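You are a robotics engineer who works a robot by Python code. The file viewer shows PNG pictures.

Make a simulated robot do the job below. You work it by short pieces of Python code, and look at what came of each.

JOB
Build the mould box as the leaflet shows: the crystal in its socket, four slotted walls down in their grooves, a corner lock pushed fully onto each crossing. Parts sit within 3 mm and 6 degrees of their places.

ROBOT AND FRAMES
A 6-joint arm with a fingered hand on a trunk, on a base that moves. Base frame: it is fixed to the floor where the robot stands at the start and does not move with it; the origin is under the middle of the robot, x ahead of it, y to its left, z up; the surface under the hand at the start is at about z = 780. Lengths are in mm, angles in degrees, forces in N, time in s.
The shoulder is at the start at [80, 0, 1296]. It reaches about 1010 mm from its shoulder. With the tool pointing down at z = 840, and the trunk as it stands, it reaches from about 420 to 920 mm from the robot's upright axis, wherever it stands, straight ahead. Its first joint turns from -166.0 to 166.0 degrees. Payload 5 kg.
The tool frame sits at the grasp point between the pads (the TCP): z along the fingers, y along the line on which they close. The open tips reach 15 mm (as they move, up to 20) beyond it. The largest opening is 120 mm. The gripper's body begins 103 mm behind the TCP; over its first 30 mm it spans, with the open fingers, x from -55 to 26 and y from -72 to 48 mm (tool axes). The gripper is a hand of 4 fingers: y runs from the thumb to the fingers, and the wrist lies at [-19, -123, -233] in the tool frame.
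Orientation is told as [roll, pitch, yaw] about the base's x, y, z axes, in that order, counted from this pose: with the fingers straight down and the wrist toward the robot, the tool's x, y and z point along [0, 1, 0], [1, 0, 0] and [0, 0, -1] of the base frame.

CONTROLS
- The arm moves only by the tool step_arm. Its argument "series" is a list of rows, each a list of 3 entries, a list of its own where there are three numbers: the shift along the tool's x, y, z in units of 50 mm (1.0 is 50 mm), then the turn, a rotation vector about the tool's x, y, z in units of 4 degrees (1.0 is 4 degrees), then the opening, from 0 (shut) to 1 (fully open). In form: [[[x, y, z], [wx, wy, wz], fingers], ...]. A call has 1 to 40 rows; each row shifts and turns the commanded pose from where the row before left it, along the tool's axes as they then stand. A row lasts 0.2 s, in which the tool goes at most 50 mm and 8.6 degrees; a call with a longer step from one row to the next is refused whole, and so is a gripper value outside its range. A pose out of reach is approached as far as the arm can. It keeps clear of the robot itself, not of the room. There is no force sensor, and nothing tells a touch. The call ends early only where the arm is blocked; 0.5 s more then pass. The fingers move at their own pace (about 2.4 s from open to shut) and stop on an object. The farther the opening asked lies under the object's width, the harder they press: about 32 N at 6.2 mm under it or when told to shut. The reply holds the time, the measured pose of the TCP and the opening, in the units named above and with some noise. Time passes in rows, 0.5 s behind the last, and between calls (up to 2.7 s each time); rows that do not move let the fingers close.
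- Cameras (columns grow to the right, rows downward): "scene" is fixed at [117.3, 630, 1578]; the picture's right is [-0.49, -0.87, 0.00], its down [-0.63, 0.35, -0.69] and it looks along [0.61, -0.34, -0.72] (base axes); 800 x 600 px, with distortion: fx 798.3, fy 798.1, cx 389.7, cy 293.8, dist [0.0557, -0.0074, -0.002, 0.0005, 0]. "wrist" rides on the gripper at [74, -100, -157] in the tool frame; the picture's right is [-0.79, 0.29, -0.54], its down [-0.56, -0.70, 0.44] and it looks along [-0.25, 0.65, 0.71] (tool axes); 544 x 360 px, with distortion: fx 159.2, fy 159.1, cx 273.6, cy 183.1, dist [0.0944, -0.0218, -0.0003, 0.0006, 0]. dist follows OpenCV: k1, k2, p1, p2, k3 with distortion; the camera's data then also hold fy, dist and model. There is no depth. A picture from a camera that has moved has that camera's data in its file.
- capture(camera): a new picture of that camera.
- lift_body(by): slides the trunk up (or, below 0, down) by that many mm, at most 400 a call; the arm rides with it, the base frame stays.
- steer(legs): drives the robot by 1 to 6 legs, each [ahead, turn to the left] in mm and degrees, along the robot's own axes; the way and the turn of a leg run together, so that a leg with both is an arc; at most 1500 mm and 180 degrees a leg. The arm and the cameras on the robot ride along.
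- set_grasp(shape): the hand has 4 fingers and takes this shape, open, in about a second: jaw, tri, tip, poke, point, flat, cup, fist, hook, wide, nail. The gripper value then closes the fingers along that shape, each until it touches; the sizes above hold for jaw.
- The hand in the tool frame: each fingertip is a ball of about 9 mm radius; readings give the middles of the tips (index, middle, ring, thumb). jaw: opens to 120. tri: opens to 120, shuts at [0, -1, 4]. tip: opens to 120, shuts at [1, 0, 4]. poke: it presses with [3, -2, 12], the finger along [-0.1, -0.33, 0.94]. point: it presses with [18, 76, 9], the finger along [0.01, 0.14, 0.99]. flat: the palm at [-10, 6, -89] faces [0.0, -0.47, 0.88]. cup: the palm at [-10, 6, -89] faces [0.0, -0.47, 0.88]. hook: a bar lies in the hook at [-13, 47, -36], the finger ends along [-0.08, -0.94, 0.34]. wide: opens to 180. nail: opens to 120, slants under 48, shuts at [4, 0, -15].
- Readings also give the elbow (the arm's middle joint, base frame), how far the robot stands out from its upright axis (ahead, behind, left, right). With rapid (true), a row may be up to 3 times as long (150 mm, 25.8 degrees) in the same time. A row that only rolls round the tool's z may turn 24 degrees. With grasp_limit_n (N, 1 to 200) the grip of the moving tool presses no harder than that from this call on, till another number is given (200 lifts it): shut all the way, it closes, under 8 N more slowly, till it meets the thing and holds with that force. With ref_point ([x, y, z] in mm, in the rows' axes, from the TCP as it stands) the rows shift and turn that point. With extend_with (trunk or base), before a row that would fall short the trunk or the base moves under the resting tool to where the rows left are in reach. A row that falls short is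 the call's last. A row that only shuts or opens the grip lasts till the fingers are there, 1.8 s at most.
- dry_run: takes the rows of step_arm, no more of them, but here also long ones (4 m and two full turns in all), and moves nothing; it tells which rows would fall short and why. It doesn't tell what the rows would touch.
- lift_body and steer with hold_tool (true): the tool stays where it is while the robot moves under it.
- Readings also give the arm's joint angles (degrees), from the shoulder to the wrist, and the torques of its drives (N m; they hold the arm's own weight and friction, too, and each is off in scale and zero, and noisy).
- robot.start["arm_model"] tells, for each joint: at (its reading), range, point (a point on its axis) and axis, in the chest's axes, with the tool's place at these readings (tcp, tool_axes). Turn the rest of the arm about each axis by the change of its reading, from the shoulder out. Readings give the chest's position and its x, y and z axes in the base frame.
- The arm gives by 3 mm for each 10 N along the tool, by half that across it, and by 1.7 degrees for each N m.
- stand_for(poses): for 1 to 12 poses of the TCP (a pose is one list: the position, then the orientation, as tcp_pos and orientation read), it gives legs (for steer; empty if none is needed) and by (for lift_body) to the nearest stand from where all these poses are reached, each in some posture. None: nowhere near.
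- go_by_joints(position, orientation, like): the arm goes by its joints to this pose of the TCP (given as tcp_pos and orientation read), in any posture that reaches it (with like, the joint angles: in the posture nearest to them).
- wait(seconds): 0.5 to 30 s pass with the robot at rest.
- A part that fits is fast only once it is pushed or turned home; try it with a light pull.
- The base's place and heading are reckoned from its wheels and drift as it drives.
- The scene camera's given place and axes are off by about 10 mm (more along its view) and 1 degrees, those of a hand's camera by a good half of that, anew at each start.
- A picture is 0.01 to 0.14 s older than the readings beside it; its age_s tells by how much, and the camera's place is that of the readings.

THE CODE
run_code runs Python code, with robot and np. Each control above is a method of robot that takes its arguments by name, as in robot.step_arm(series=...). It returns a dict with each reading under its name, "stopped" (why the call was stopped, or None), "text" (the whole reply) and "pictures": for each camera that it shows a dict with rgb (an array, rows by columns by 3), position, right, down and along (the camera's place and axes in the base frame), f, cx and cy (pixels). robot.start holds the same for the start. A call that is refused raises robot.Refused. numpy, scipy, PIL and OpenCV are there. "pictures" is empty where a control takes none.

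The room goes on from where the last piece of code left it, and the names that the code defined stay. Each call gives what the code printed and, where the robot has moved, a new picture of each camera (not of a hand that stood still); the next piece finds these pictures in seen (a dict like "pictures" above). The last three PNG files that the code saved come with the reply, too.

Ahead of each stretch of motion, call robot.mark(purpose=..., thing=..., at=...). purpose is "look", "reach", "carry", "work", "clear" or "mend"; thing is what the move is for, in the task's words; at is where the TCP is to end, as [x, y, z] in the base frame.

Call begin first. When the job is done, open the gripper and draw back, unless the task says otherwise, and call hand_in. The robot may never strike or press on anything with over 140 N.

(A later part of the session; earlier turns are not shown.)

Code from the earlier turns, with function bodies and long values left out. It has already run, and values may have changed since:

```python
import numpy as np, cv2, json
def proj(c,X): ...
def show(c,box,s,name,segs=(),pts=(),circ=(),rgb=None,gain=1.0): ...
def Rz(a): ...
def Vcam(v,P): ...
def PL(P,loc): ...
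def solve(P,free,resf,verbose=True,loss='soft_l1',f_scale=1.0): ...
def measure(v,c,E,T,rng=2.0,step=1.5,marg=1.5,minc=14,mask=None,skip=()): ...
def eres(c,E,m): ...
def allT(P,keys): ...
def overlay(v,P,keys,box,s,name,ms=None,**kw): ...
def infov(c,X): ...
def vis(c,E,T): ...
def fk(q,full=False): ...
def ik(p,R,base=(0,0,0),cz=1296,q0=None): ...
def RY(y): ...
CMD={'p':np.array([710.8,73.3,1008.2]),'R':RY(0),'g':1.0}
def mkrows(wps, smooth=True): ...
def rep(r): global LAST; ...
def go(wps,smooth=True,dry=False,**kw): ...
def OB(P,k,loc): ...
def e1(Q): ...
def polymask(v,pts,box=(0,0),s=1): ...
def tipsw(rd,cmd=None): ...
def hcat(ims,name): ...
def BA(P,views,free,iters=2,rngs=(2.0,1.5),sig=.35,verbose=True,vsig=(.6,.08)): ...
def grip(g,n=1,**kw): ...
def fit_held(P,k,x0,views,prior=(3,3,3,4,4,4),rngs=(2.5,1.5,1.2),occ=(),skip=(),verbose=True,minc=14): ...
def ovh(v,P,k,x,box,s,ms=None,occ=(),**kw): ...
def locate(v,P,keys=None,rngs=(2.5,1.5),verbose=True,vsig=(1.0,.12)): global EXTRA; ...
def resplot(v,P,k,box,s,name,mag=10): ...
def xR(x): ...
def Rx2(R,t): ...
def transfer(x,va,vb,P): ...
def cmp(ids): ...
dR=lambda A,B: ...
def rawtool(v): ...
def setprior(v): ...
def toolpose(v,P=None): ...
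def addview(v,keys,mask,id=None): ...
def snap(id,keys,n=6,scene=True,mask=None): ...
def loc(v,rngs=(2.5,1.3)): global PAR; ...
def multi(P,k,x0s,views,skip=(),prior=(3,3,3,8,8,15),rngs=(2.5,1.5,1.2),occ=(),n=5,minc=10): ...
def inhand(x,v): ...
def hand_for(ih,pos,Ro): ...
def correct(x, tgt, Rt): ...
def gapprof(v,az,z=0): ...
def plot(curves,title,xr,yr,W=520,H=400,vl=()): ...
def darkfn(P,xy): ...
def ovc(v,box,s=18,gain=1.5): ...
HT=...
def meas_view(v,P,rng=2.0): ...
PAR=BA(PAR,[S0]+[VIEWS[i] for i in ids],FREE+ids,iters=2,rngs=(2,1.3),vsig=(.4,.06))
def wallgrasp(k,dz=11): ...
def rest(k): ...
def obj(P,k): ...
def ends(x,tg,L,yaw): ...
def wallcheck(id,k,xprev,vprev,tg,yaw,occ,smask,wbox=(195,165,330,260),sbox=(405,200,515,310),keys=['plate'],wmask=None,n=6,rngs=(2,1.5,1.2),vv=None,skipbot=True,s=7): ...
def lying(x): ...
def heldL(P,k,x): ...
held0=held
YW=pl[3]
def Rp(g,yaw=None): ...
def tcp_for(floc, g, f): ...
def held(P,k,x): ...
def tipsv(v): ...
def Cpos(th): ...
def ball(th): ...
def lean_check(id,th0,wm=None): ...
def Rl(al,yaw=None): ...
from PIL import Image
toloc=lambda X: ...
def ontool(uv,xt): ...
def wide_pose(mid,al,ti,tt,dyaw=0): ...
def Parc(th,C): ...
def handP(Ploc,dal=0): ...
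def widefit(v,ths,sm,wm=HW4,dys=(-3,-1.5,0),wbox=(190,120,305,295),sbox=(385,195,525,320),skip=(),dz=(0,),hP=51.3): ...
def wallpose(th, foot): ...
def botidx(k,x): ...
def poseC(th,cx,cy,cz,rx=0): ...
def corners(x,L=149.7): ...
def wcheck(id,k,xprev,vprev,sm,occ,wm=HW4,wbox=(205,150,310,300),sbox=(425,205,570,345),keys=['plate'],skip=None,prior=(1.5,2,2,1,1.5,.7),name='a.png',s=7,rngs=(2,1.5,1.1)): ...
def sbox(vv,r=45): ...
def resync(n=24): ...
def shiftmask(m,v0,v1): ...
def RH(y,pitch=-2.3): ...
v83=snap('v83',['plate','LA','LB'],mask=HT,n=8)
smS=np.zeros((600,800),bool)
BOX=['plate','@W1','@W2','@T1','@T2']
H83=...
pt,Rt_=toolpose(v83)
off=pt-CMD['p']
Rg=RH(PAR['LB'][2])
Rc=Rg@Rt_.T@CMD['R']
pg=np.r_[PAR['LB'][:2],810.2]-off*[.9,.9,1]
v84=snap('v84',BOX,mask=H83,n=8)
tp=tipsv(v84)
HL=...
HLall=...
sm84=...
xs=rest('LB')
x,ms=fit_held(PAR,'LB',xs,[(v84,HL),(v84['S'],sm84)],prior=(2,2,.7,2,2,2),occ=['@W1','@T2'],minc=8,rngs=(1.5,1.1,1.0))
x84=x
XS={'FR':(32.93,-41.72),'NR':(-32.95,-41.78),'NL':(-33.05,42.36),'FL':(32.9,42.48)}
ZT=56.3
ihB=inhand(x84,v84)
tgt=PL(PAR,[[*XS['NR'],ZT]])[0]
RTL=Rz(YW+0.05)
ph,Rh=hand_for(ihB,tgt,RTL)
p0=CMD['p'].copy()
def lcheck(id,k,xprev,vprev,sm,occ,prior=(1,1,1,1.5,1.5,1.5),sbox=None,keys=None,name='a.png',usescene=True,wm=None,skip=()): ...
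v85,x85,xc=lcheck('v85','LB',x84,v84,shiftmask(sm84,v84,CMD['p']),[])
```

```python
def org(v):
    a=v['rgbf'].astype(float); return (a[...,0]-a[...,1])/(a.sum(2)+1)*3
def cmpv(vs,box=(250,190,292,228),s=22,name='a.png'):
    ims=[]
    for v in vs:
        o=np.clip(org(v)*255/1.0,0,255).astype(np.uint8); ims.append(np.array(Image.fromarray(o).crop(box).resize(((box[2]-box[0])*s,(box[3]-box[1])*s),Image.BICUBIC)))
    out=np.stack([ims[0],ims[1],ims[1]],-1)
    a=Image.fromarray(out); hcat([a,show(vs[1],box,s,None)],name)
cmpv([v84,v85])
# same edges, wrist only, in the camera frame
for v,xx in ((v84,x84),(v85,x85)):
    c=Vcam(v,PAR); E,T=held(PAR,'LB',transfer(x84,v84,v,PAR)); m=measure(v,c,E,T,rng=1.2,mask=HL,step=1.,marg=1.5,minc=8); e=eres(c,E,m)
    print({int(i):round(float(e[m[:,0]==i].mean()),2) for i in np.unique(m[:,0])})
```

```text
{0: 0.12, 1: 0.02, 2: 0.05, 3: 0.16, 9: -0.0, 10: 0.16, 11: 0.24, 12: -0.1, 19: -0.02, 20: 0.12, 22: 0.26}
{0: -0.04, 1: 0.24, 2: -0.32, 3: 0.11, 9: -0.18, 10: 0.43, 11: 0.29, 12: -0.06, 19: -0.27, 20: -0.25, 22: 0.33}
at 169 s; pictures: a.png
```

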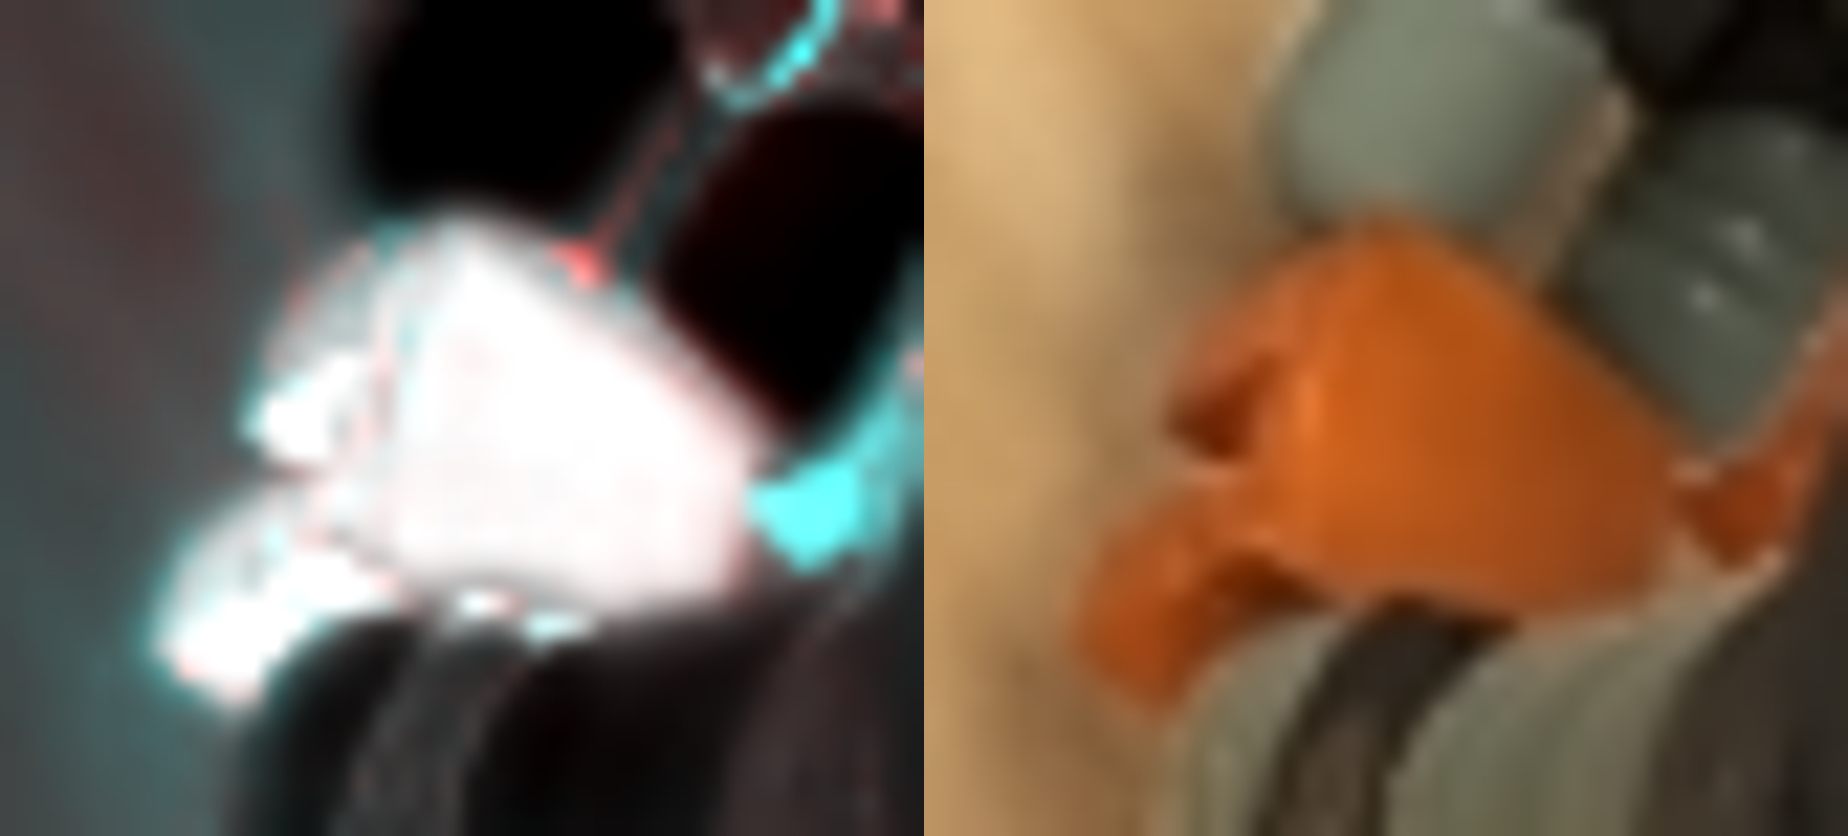

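```python
ihB=inhand(x85,v85); ihB=(ihB[0]*.7+inhand(x84,v84)[0]*.3,ihB[1])
ph,Rh=hand_for(ihB,tgt,RTL); print(ph,dR(Rh,RY(YW)))
offx=np.array([-1.2,0.3,0.7])
pc=ph-offx
r=go([(np.array([770,30,885.]),RH(29),0,3),(np.array([745,50,896.]),RH(23),0,2),(pc+[8,-6,14],Rh,0,4),(pc+[0,0,5],Rh,0,2)],grasp_limit_n=20)
v86,x86,xc=lcheck('v86','LB',x85,v85,None,[],usescene=False)
print(inhand(x86,v86))
```

```text
[675.71 105.16 880.51] [ 0.39 -1.81  1.39]
t 172.3 stopped None tcp [676.2, 104.3, 883.5] [0.3, -1.8, 12.0] err [-0.71 -0.56 -1.31] [0.25 0.11 0.22] width 22.9
   tips [[10.4, 20.6, 4.6], [-10.1, 19.7, 4.2], [-33.7, -4.3, -77.6], [1.2, -19.9, 3.0]] q [-6.9, 16.8, 0.0, 99.6, 3.6, -77.8, -4.5] tau [-0.39, 19.27, 2.33, 7.64, 0.09, 1.22, 0.08] chest [0.0, -1.4, 1375.0]
v86 [-0.72 -0.71  0.05  0.09 -0.04 -0.02] +- [0.24 0.23 0.22 0.05 0.05 0.05]
rms 0.31935514671704346 643
v86 {'plate': (260, 0.19), '@W1': (99, 0.25), '@W2': (131, 0.24), '@T1': (135, 0.39), '@T2': (12, 0.51)}
tool-cmd [-0.63  0.39 -0.7 ] [0.35 0.05 0.24]
carried [[-32.35 -41.61  59.69]] [ 0.35 -0.02 10.7 ]
x [678.09 104.79 863.12   1.52  -0.3    9.32] +- [0.61 0.27 0.69 0.75 1.05 0.66]
rms 0.3910483237861027 79
[(73, 0.27)]
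fit [[-32.19 -41.83  59.53]] [ 1.52 -0.3   9.32] tips [[18.6, 12.6, 16.7], [18.7, -7.9, 17.5], [-6.4, -31.1, 99.1], [-21.5, 1.5, 17.4]]
sbox (np.int64(486), np.int64(209), np.int64(556), np.int64(279))
(array([-0.96,  0.99, 21.03]), array([[-0.05,  1.  , -0.02],
       [ 1.  ,  0.05,  0.03],
       [ 0.03, -0.02, -1.  ]]))
at 172 s; pictures: scene, wrist, a.png, ba.png
```

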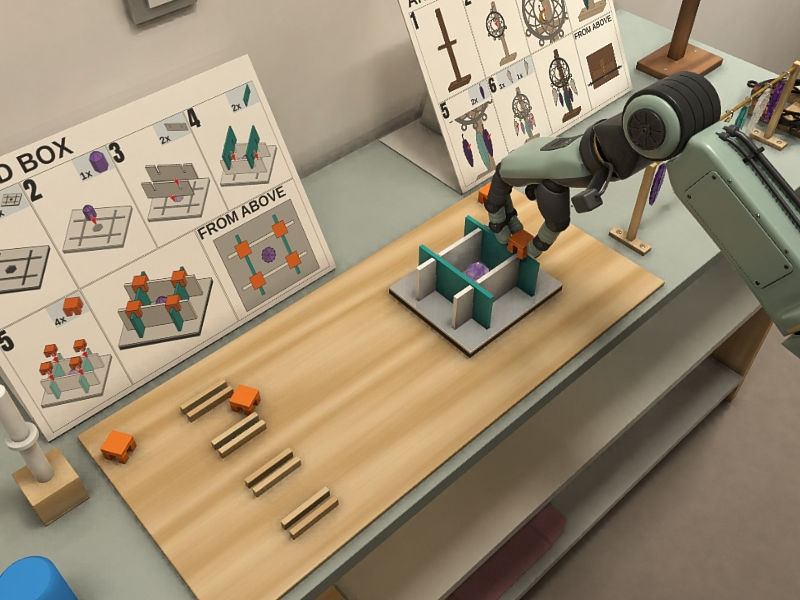

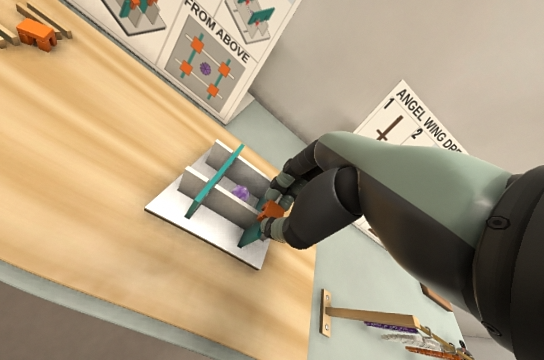

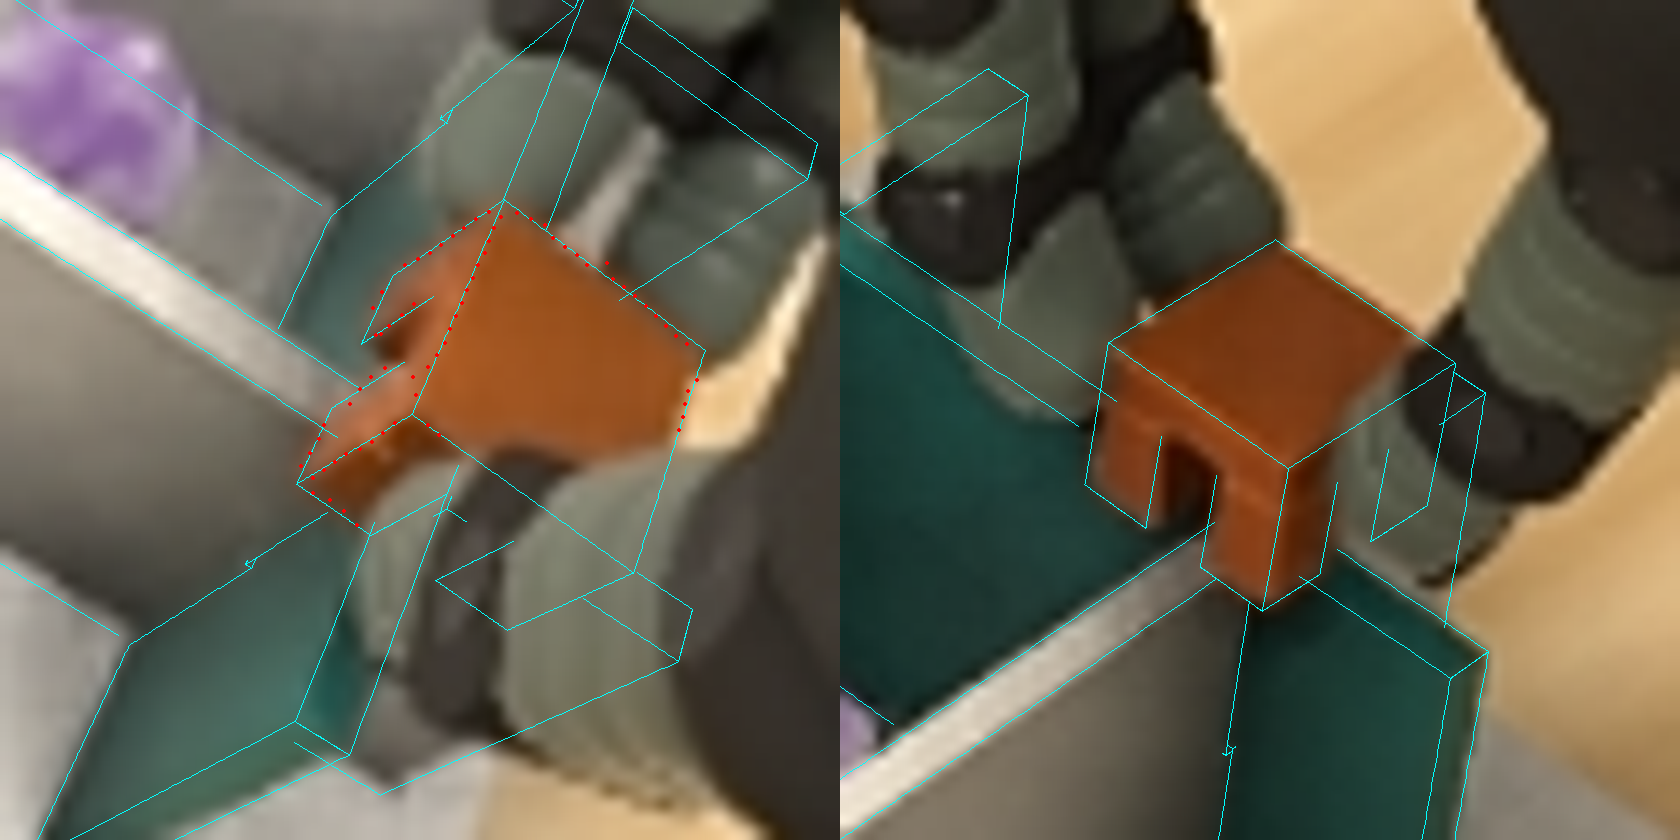

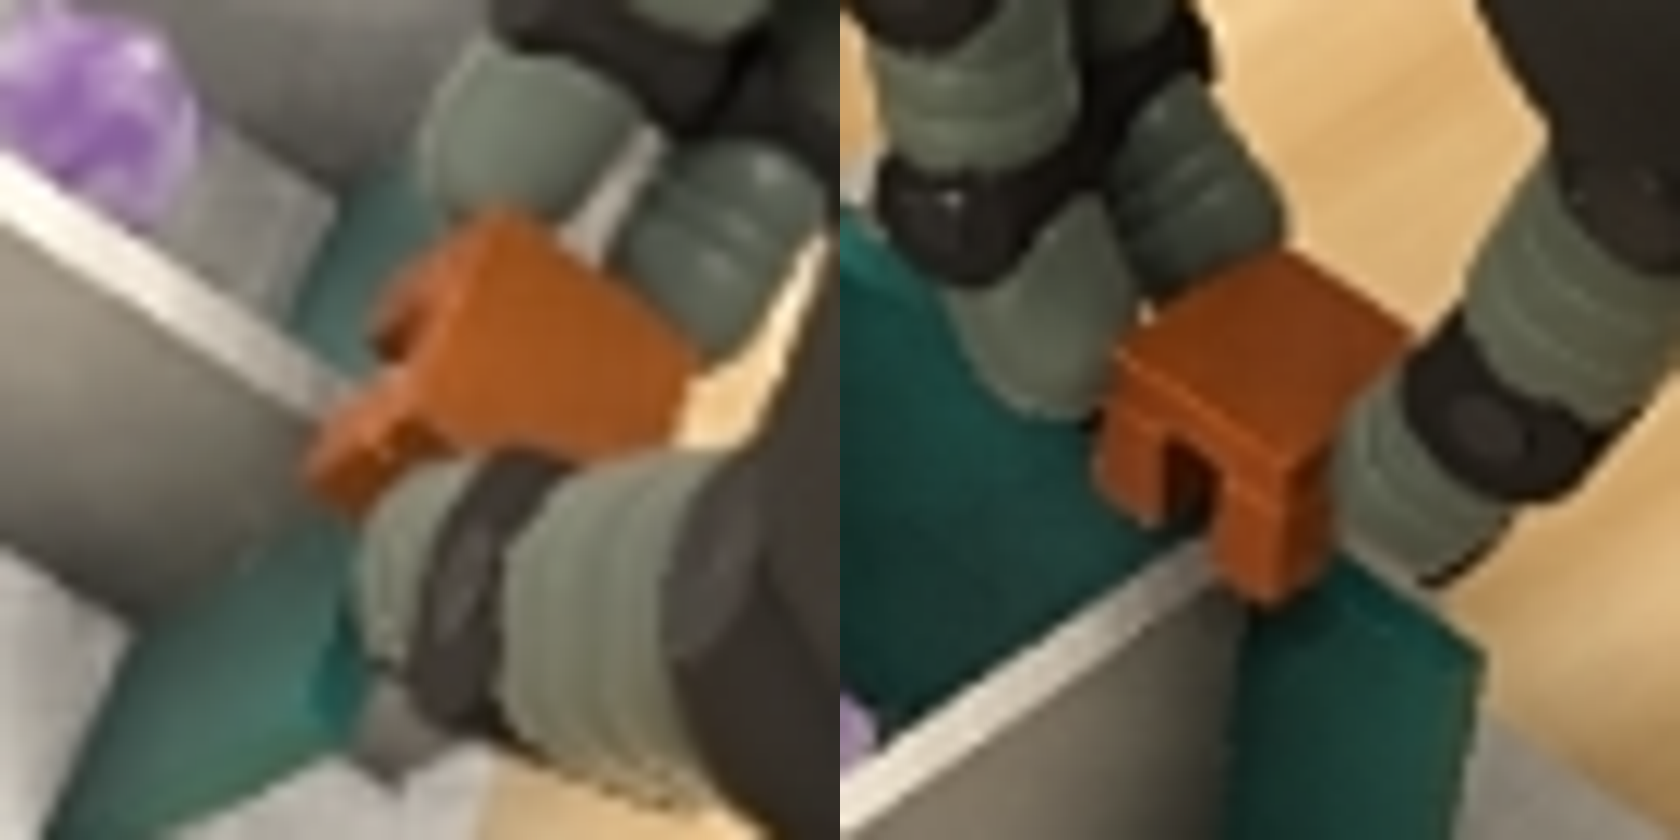

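```python
sm86=polymask(v86['S'],[(485,470),(495,410),(555,350),(590,310),(620,260),(720,120),(840,120),(840,400),(680,500),(630,590),(560,580),(490,530)],(486,209),12)
sm85=shiftmask(sm84,v84,v85['cmd']['p'])
def fit_locks(items,ld0,free=(0,1,2),rngs=(1.3,1.0,1.0),minc=8):
    # items: (x0,prior,[(view,mask)],occ)
    Q={'ld':np.array(ld0,float)}; Q.update({f'x{i}':np.array(it[0],float) for i,it in enumerate(items)})
    sig=np.array([2,2,2,1e-3])
    for rng in rngs:
        P2=dict(PAR); P2['ld']=Q['ld']; M=[]
        for i,(x0,pr,views,oc) in enumerate(items):
            E,T=held0(P2,'LB',Q[f'x{i}']); T=np.concatenate([T]+[obj(PAR,o)[1] for o in oc])
            M.append([(Vcam(v,PAR),measure(v,Vcam(v,PAR),E,T,rng=rng,mask=m,step=1.,marg=1.5,minc=minc)) for v,m in views])
        def res(Q):
            P2['ld']=Q['ld']; out=[(Q['ld']-ld0)/sig]
            for i,(x0,pr,views,oc) in enumerate(items):
                E=held0(P2,'LB',Q[f'x{i}'])[0]; r=np.concatenate([eres(c,E,m) for c,m in M[i]])/.3
                out+=[.6*np.sign(r)*np.sqrt(2*(np.sqrt(1+r*r)-1)),(Q[f'x{i}']-x0)/pr]
            return np.concatenate(out)
        Q=solve(Q,list(Q),res,verbose=rng==rngs[-1] and False,loss='linear')
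    P2['ld']=Q['ld']
    for i in range(len(items)):
        E=held0(P2,'LB',Q[f'x{i}'])[0]
        print(i,Q[f'x{i}'],toloc(Q[f'x{i}'][:3]),[(len(m),round(float(np.sqrt(np.mean(eres(c,E,m)**2))),2)) for c,m in M[i]])
    print('ld',Q['ld']); return Q,M
onb=(2,2,.1,.1,.1,2); fr=(1.5,1.5,1,1.5,1.5,1.5)
items=[(rest('LB'),onb,[(v83,H83),(v83['S'],smS)],['@W1','@T2']),(x84,(1.5,1.5,.3,1,1,1.5),[(v84,HL),(v84['S'],sm84)],['@W1','@T2']),
       (x85,fr,[(v85,HL),(v85['S'],sm85)],['@W1','@T2']),(xc,fr,[(v86,HL),(v86['S'],sm86)],['@W2','@T2']),
       (rest('LC'),onb,[(v86['S'],smS)],[]),(rest('LD'),onb,[(v86['S'],smS)],[])]
Q,M=fit_locks(items,PAR['ld'])
for i,v in ((1,v84),(2,v85),(3,v86)): print(inhand(Q[f'x{i}'],v)[0])
P2=dict(PAR); P2['ld']=Q['ld']
c=proj(Vcam(v86['S'],PAR),rest('LC')[:3]+[0,0,10])[0].round().astype(int)
hcat([ovh(v86['S'],P2,'LB',Q['x3'],(500,222,544,266),20,M[3][1][1]),ovh(v86['S'],P2,'LB',Q['x4'],(c[0]-22,c[1]-22,c[0]+22,c[1]+22),20,M[4][0][1])],'a.png')
hcat([show(v86['S'],(500,222,544,266),20,None),show(v86['S'],(c[0]-22,c[1]-22,c[0]+22,c[1]+22),20,None)],'b.png')
```

```text
0 [780.27  19.35 790.21  -0.01  -0.01  34.91] [[  52.88 -144.32  -13.38]] [(44, 0.28), (101, 0.32)]
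1 [782.18  20.58 790.51  -0.69  -0.4   33.8 ] [[  54.97 -143.45  -13.09]] [(70, 0.25), (73, 0.28)]
2 [780.78  23.   812.96  -0.15  -0.49  33.14] [[  54.03 -140.82    9.37]] [(67, 0.36), (73, 0.27)]
3 [676.85 105.16 864.42   2.31   0.67   9.28] [[-33.35 -41.24  60.83]] [(67, 0.28), (85, 0.26)]
4 [709.1  631.23 790.19   0.    -0.02  41.12] [[ 93.36 470.36 -13.4 ]] [(140, 0.17)]
5 [693.8  486.65 790.19  -0.01  -0.01  38.84] [[ 52.21 330.92 -13.4 ]] [(122, 0.23)]
ld [12.68 19.77  3.96 13.  ]
[-0.93  0.88 20.07]
[-0.69  0.85 20.72]
[-0.33 -0.1  19.69]
at 172 s; pictures: a.png, b.png
```

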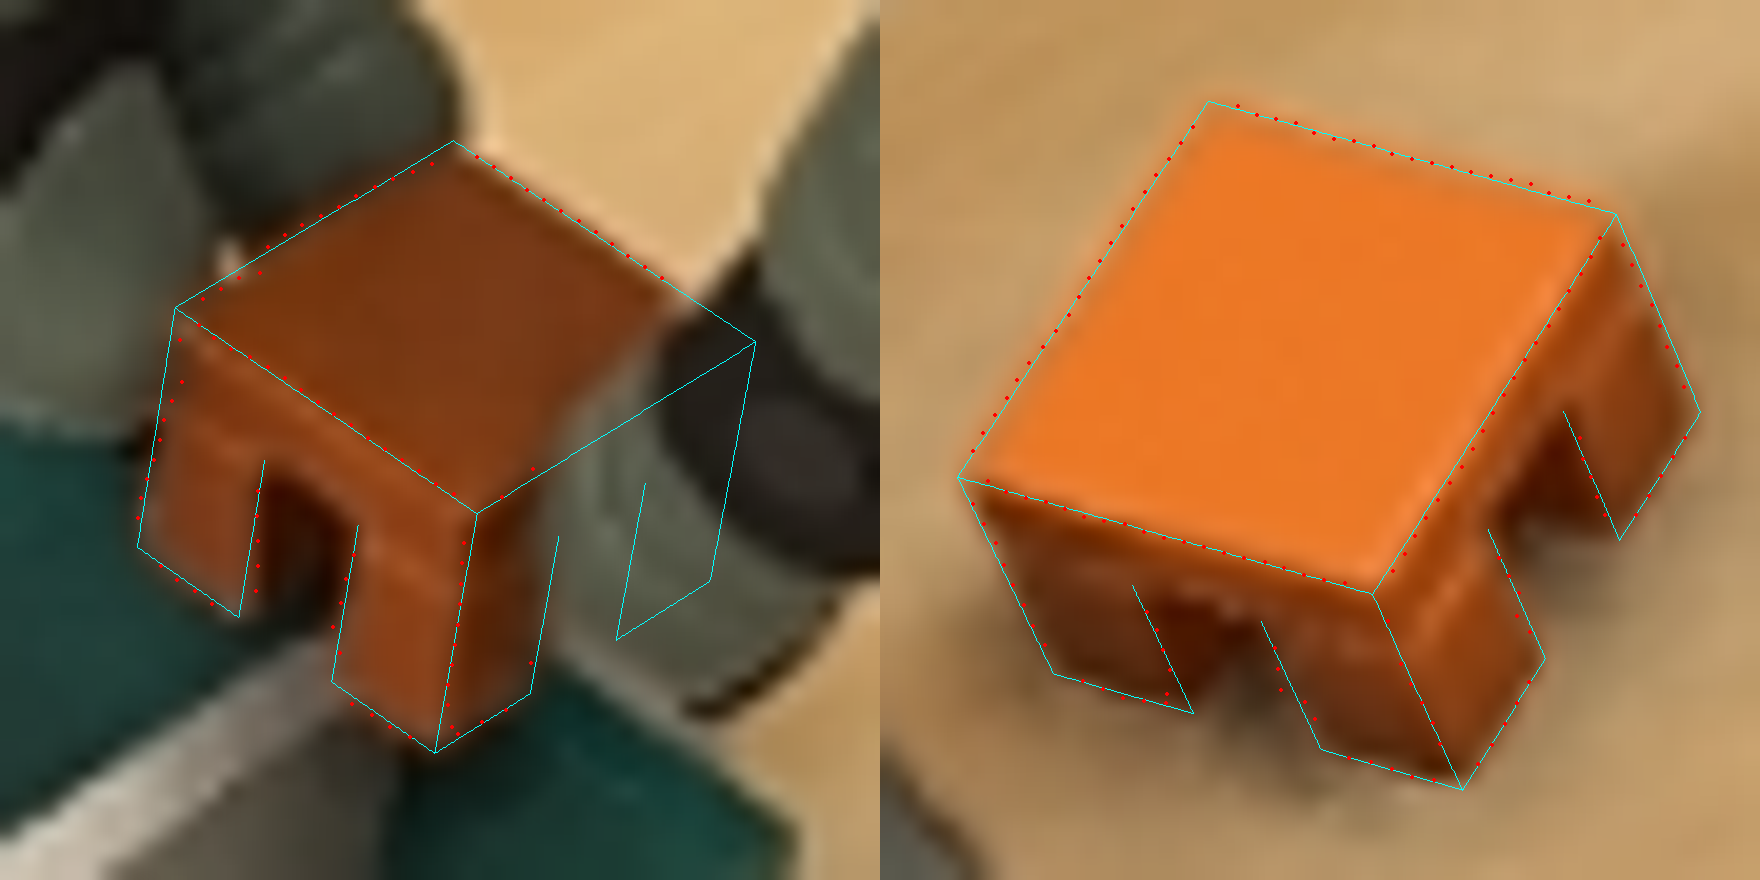

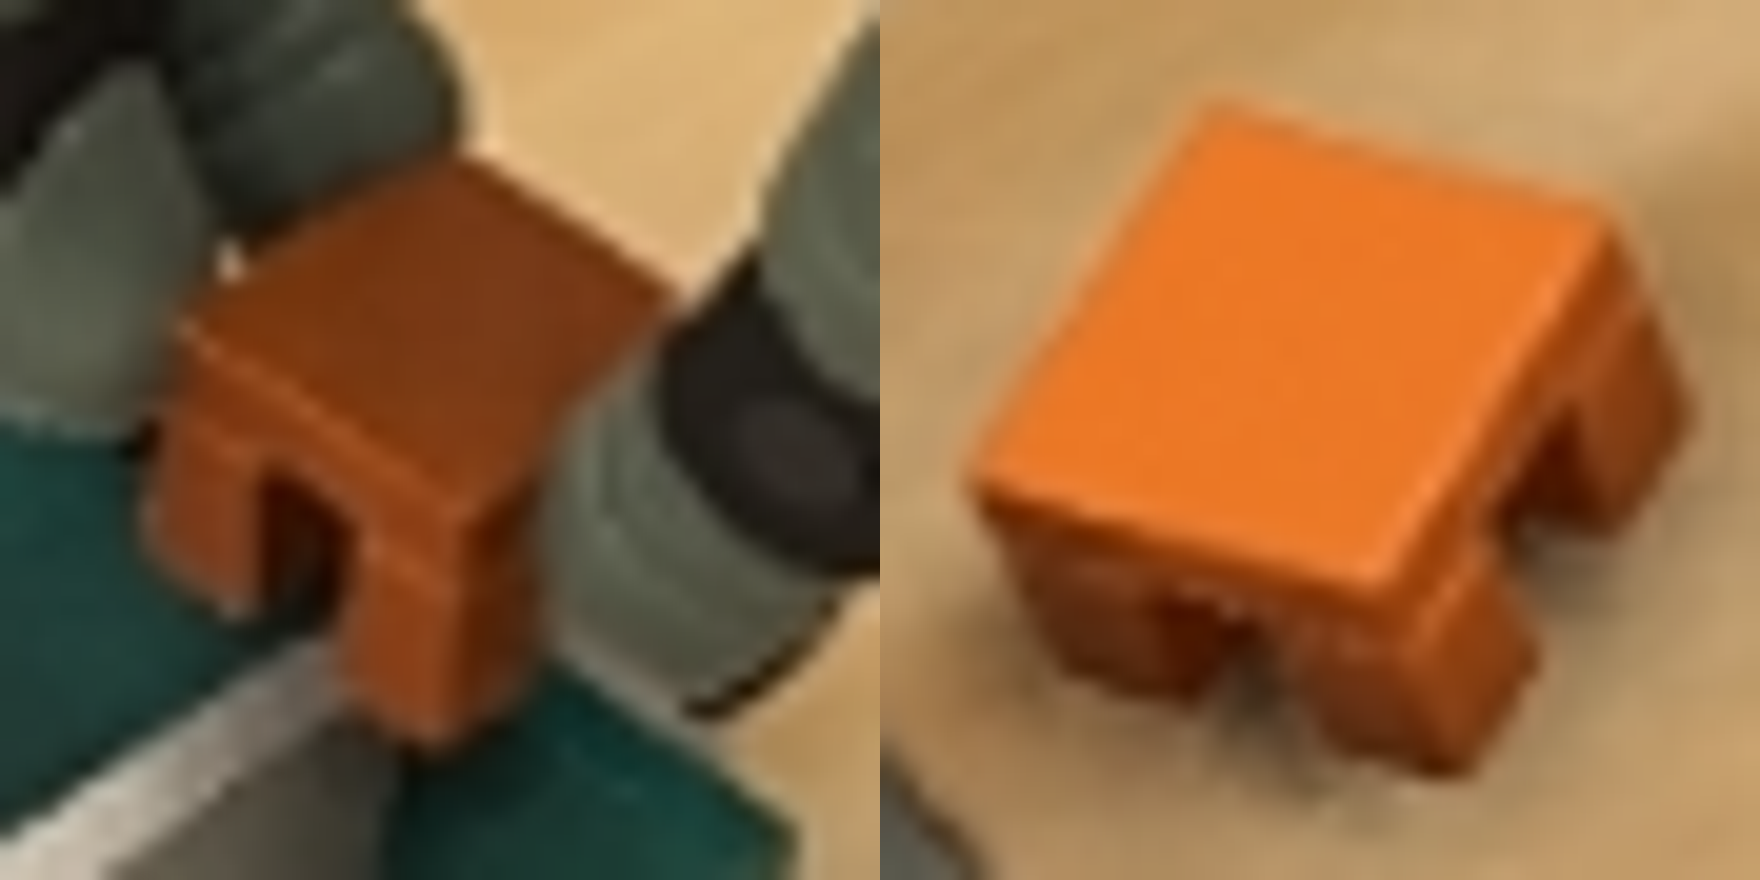

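```python
x,ms=fit_held(PAR,'LB',xc,[(v86,HL),(v86['S'],sm86)],prior=(.2,1,.6,1,1,1),occ=['@W2','@T2'],minc=8,rngs=(1.3,1.0))
print(toloc(x[:3]),x[3:],inhand(x,v86)[0])
xa=np.r_[PL(PAR,[[-32.6,-41.7,59.9]])[0],1.0,0.1,9.9]
pA,RA=correct(xa,PL(PAR,[[*XS['NR'],58.4]])[0],RTL); print(pA-CMD['p'],dR(RA,CMD['R']))
r=go([(pA,RA,0,2),(pA-[0,0,7.6],RA,0,4)],grasp_limit_n=20)
v87,x87,xc=lcheck('v87','LB',xa,v86,shiftmask(sm86,v86,CMD['p']),[],prior=(.25,1,1,1.5,1.5,1.5))
print(inhand(x87,v87)[0])
```

```text
x [677.72 104.73 863.63   1.5   -0.03   9.95] +- [0.17 0.19 0.24 0.52 0.63 0.47]
rms 0.45195774030634145 164
[(73, 0.28), (85, 0.32)]
[[-32.57 -41.82  60.04]] [ 1.5  -0.03  9.95] [-0.94  0.63 20.51]
[-0.43  0.21 -1.51] [-0.97 -0.28  0.55]
t 174.0 stopped None tcp [676.1, 107.0, 875.3] [-0.9, -1.9, 12.6] err [-0.37  1.93 -0.4 ] [0.06 0.04 0.23] width 22.9
   tips [[10.4, 20.6, 4.6], [-10.1, 19.7, 4.2], [-33.7, -4.3, -77.6], [1.2, -19.9, 3.0]] q [-7.5, 16.3, 0.0, 98.9, 2.4, -76.4, -5.1] tau [0.08, 18.99, 2.5, 7.43, 0.01, 1.4, 0.0] chest [0.0, -1.3, 1375.0]
v87 [-0.87 -0.76 -0.09  0.07 -0.03  0.  ] +- [0.23 0.22 0.21 0.05 0.05 0.05]
rms 0.34063792404333537 662
v87 {'plate': (264, 0.2), '@W1': (102, 0.28), '@W2': (134, 0.24), '@T1': (144, 0.42), '@T2': (12, 0.52)}
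tool-cmd [-0.5   1.32  0.32] [-0.01 -0.04  0.26]
carried [[-32.64 -41.    51.83]] [-0.37 -0.02 10.47]
x [677.24 105.66 856.05   0.75  -0.65  10.3 ] +- [0.21 0.2  0.27 0.57 0.76 0.52]
rms 0.45330591977031204 162
[(72, 0.31), (84, 0.31)]
fit [[-32.87 -40.82  52.46]] [ 0.75 -0.65 10.3 ] tips [[19.4, 12.3, 15.5], [19.3, -8.2, 16.5], [-5.6, -30.4, 98.4], [-20.8, 1.5, 16.5]]
sbox (np.int64(485), np.int64(214), np.int64(555), np.int64(284))
[-0.64  0.4  20.01]
at 174 s; pictures: scene, wrist, a.png, ba.png
```

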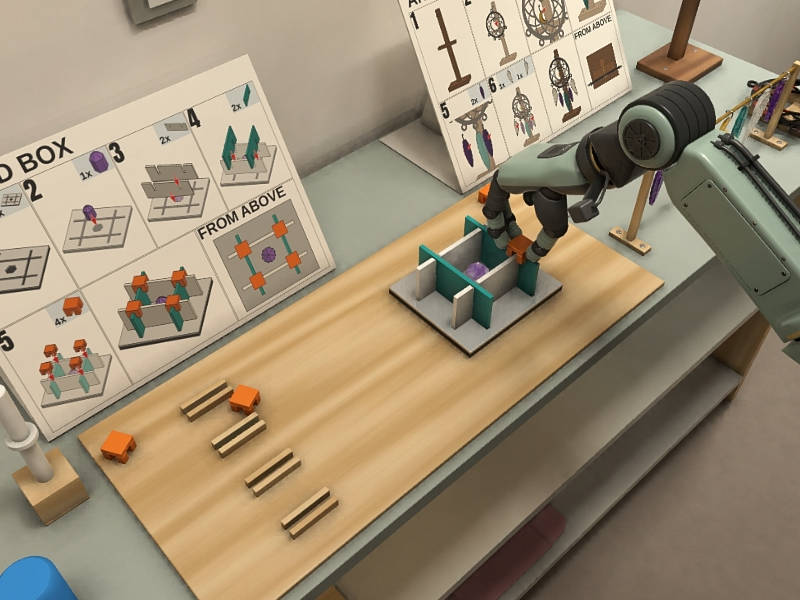

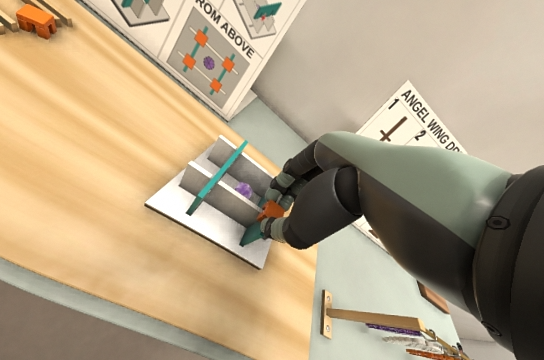

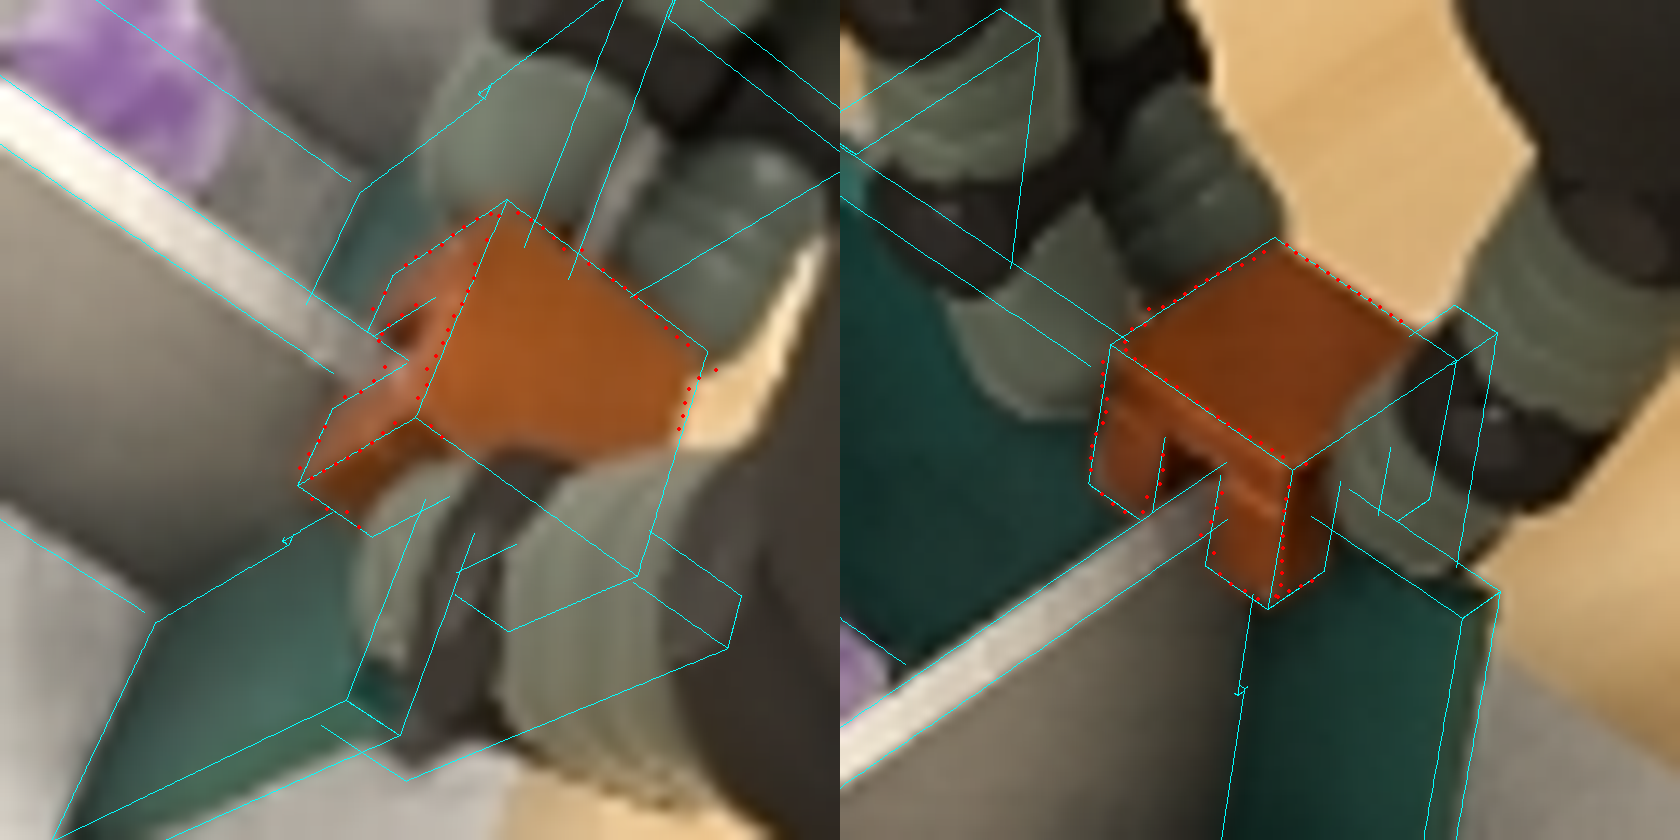

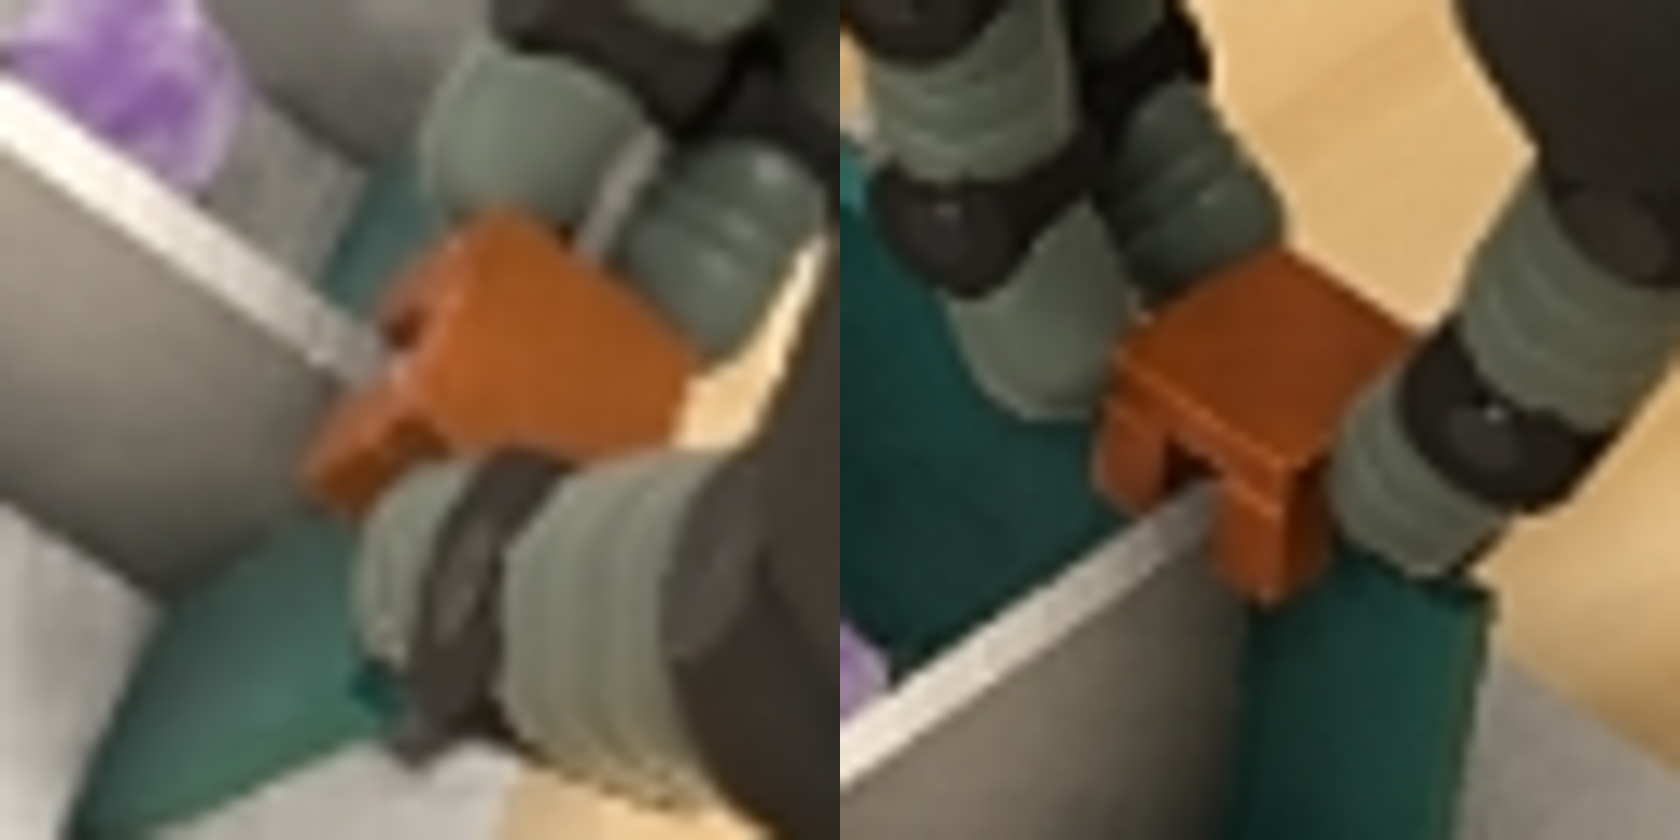

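```python
p1=CMD['p']+Rz(YW)@np.array([-0.1,-0.6,-2.2])
r=go([(p1,None,0,2),(None,None,.15,1),(None,None,.19,1),(None,None,.23,1),(None,None,.27,1)],grasp_limit_n=20)
v88=snap('v88',BOX,mask=HLall,n=8); v88['occ']=BOX+['CS','@LB']; loc(v88)
def seat(X,z=43.3): return np.r_[PL(PAR,[[*XS[X],z]])[0],0,0,YW]
def lview(v,k,x,name='a.png',occ=()):
    oc=BOX[1:]+list(occ)
    c=proj(Vcam(v['S'],PAR),x[:3]+[0,0,10])[0].round().astype(int); sbox=(c[0]-35,c[1]-35,c[0]+35,c[1]+35)
    c=proj(Vcam(v,PAR),x[:3]+[0,0,10])[0].round().astype(int); wbox=(c[0]-30,c[1]-30,c[0]+30,c[1]+30); print(wbox,sbox)
    hcat([ovh(v,PAR,k,x,wbox,14,None,occ=oc,gain=1.2),ovh(v['S'],PAR,k,x,sbox,12,None,occ=oc)],name)
    hcat([show(v,wbox,14,None,gain=1.2),show(v['S'],sbox,12,None)],'b'+name)
lview(v88,'LB',seat('NR'))
print(toloc(tipsv(v88)))
```

```text
t 176.1 stopped None tcp [675.5, 105.1, 875.1] [-0.9, -1.8, 12.6] err [-0.98  0.64  1.6 ] [0.04 0.13 0.23] width 31.6
   tips [[10.8, 26.3, 4.5], [-10.5, 24.5, 5.5], [-33.7, -4.3, -77.6], [0.3, -24.0, 2.3]] q [-7.4, 16.3, 0.0, 98.7, 2.5, -76.3, -5.2] tau [0.44, 16.79, 2.27, 6.45, -0.06, 0.66, -0.06] chest [-0.4, -1.4, 1375.0]
v88 [-0.68 -1.16 -0.1   0.07 -0.05  0.  ] +- [0.23 0.23 0.21 0.05 0.05 0.05]
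rms 0.3506778552696959 657
v88 {'plate': (262, 0.18), '@W1': (103, 0.32), '@W2': (131, 0.27), '@T1': (143, 0.46), '@T2': (12, 0.34)}
tool-cmd [-0.91  1.12  1.67] [-0.01 -0.01  0.22]
(np.int64(238), np.int64(186), np.int64(298), np.int64(246)) (np.int64(485), np.int64(219), np.int64(555), np.int64(289))
[[ -8.51 -28.87  67.79]
 [ -9.47 -50.24  67.09]
 [-40.22 -73.2  149.56]
 [-58.43 -41.25  68.47]]
at 176 s; pictures: scene, wrist, a.png, ba.png
```

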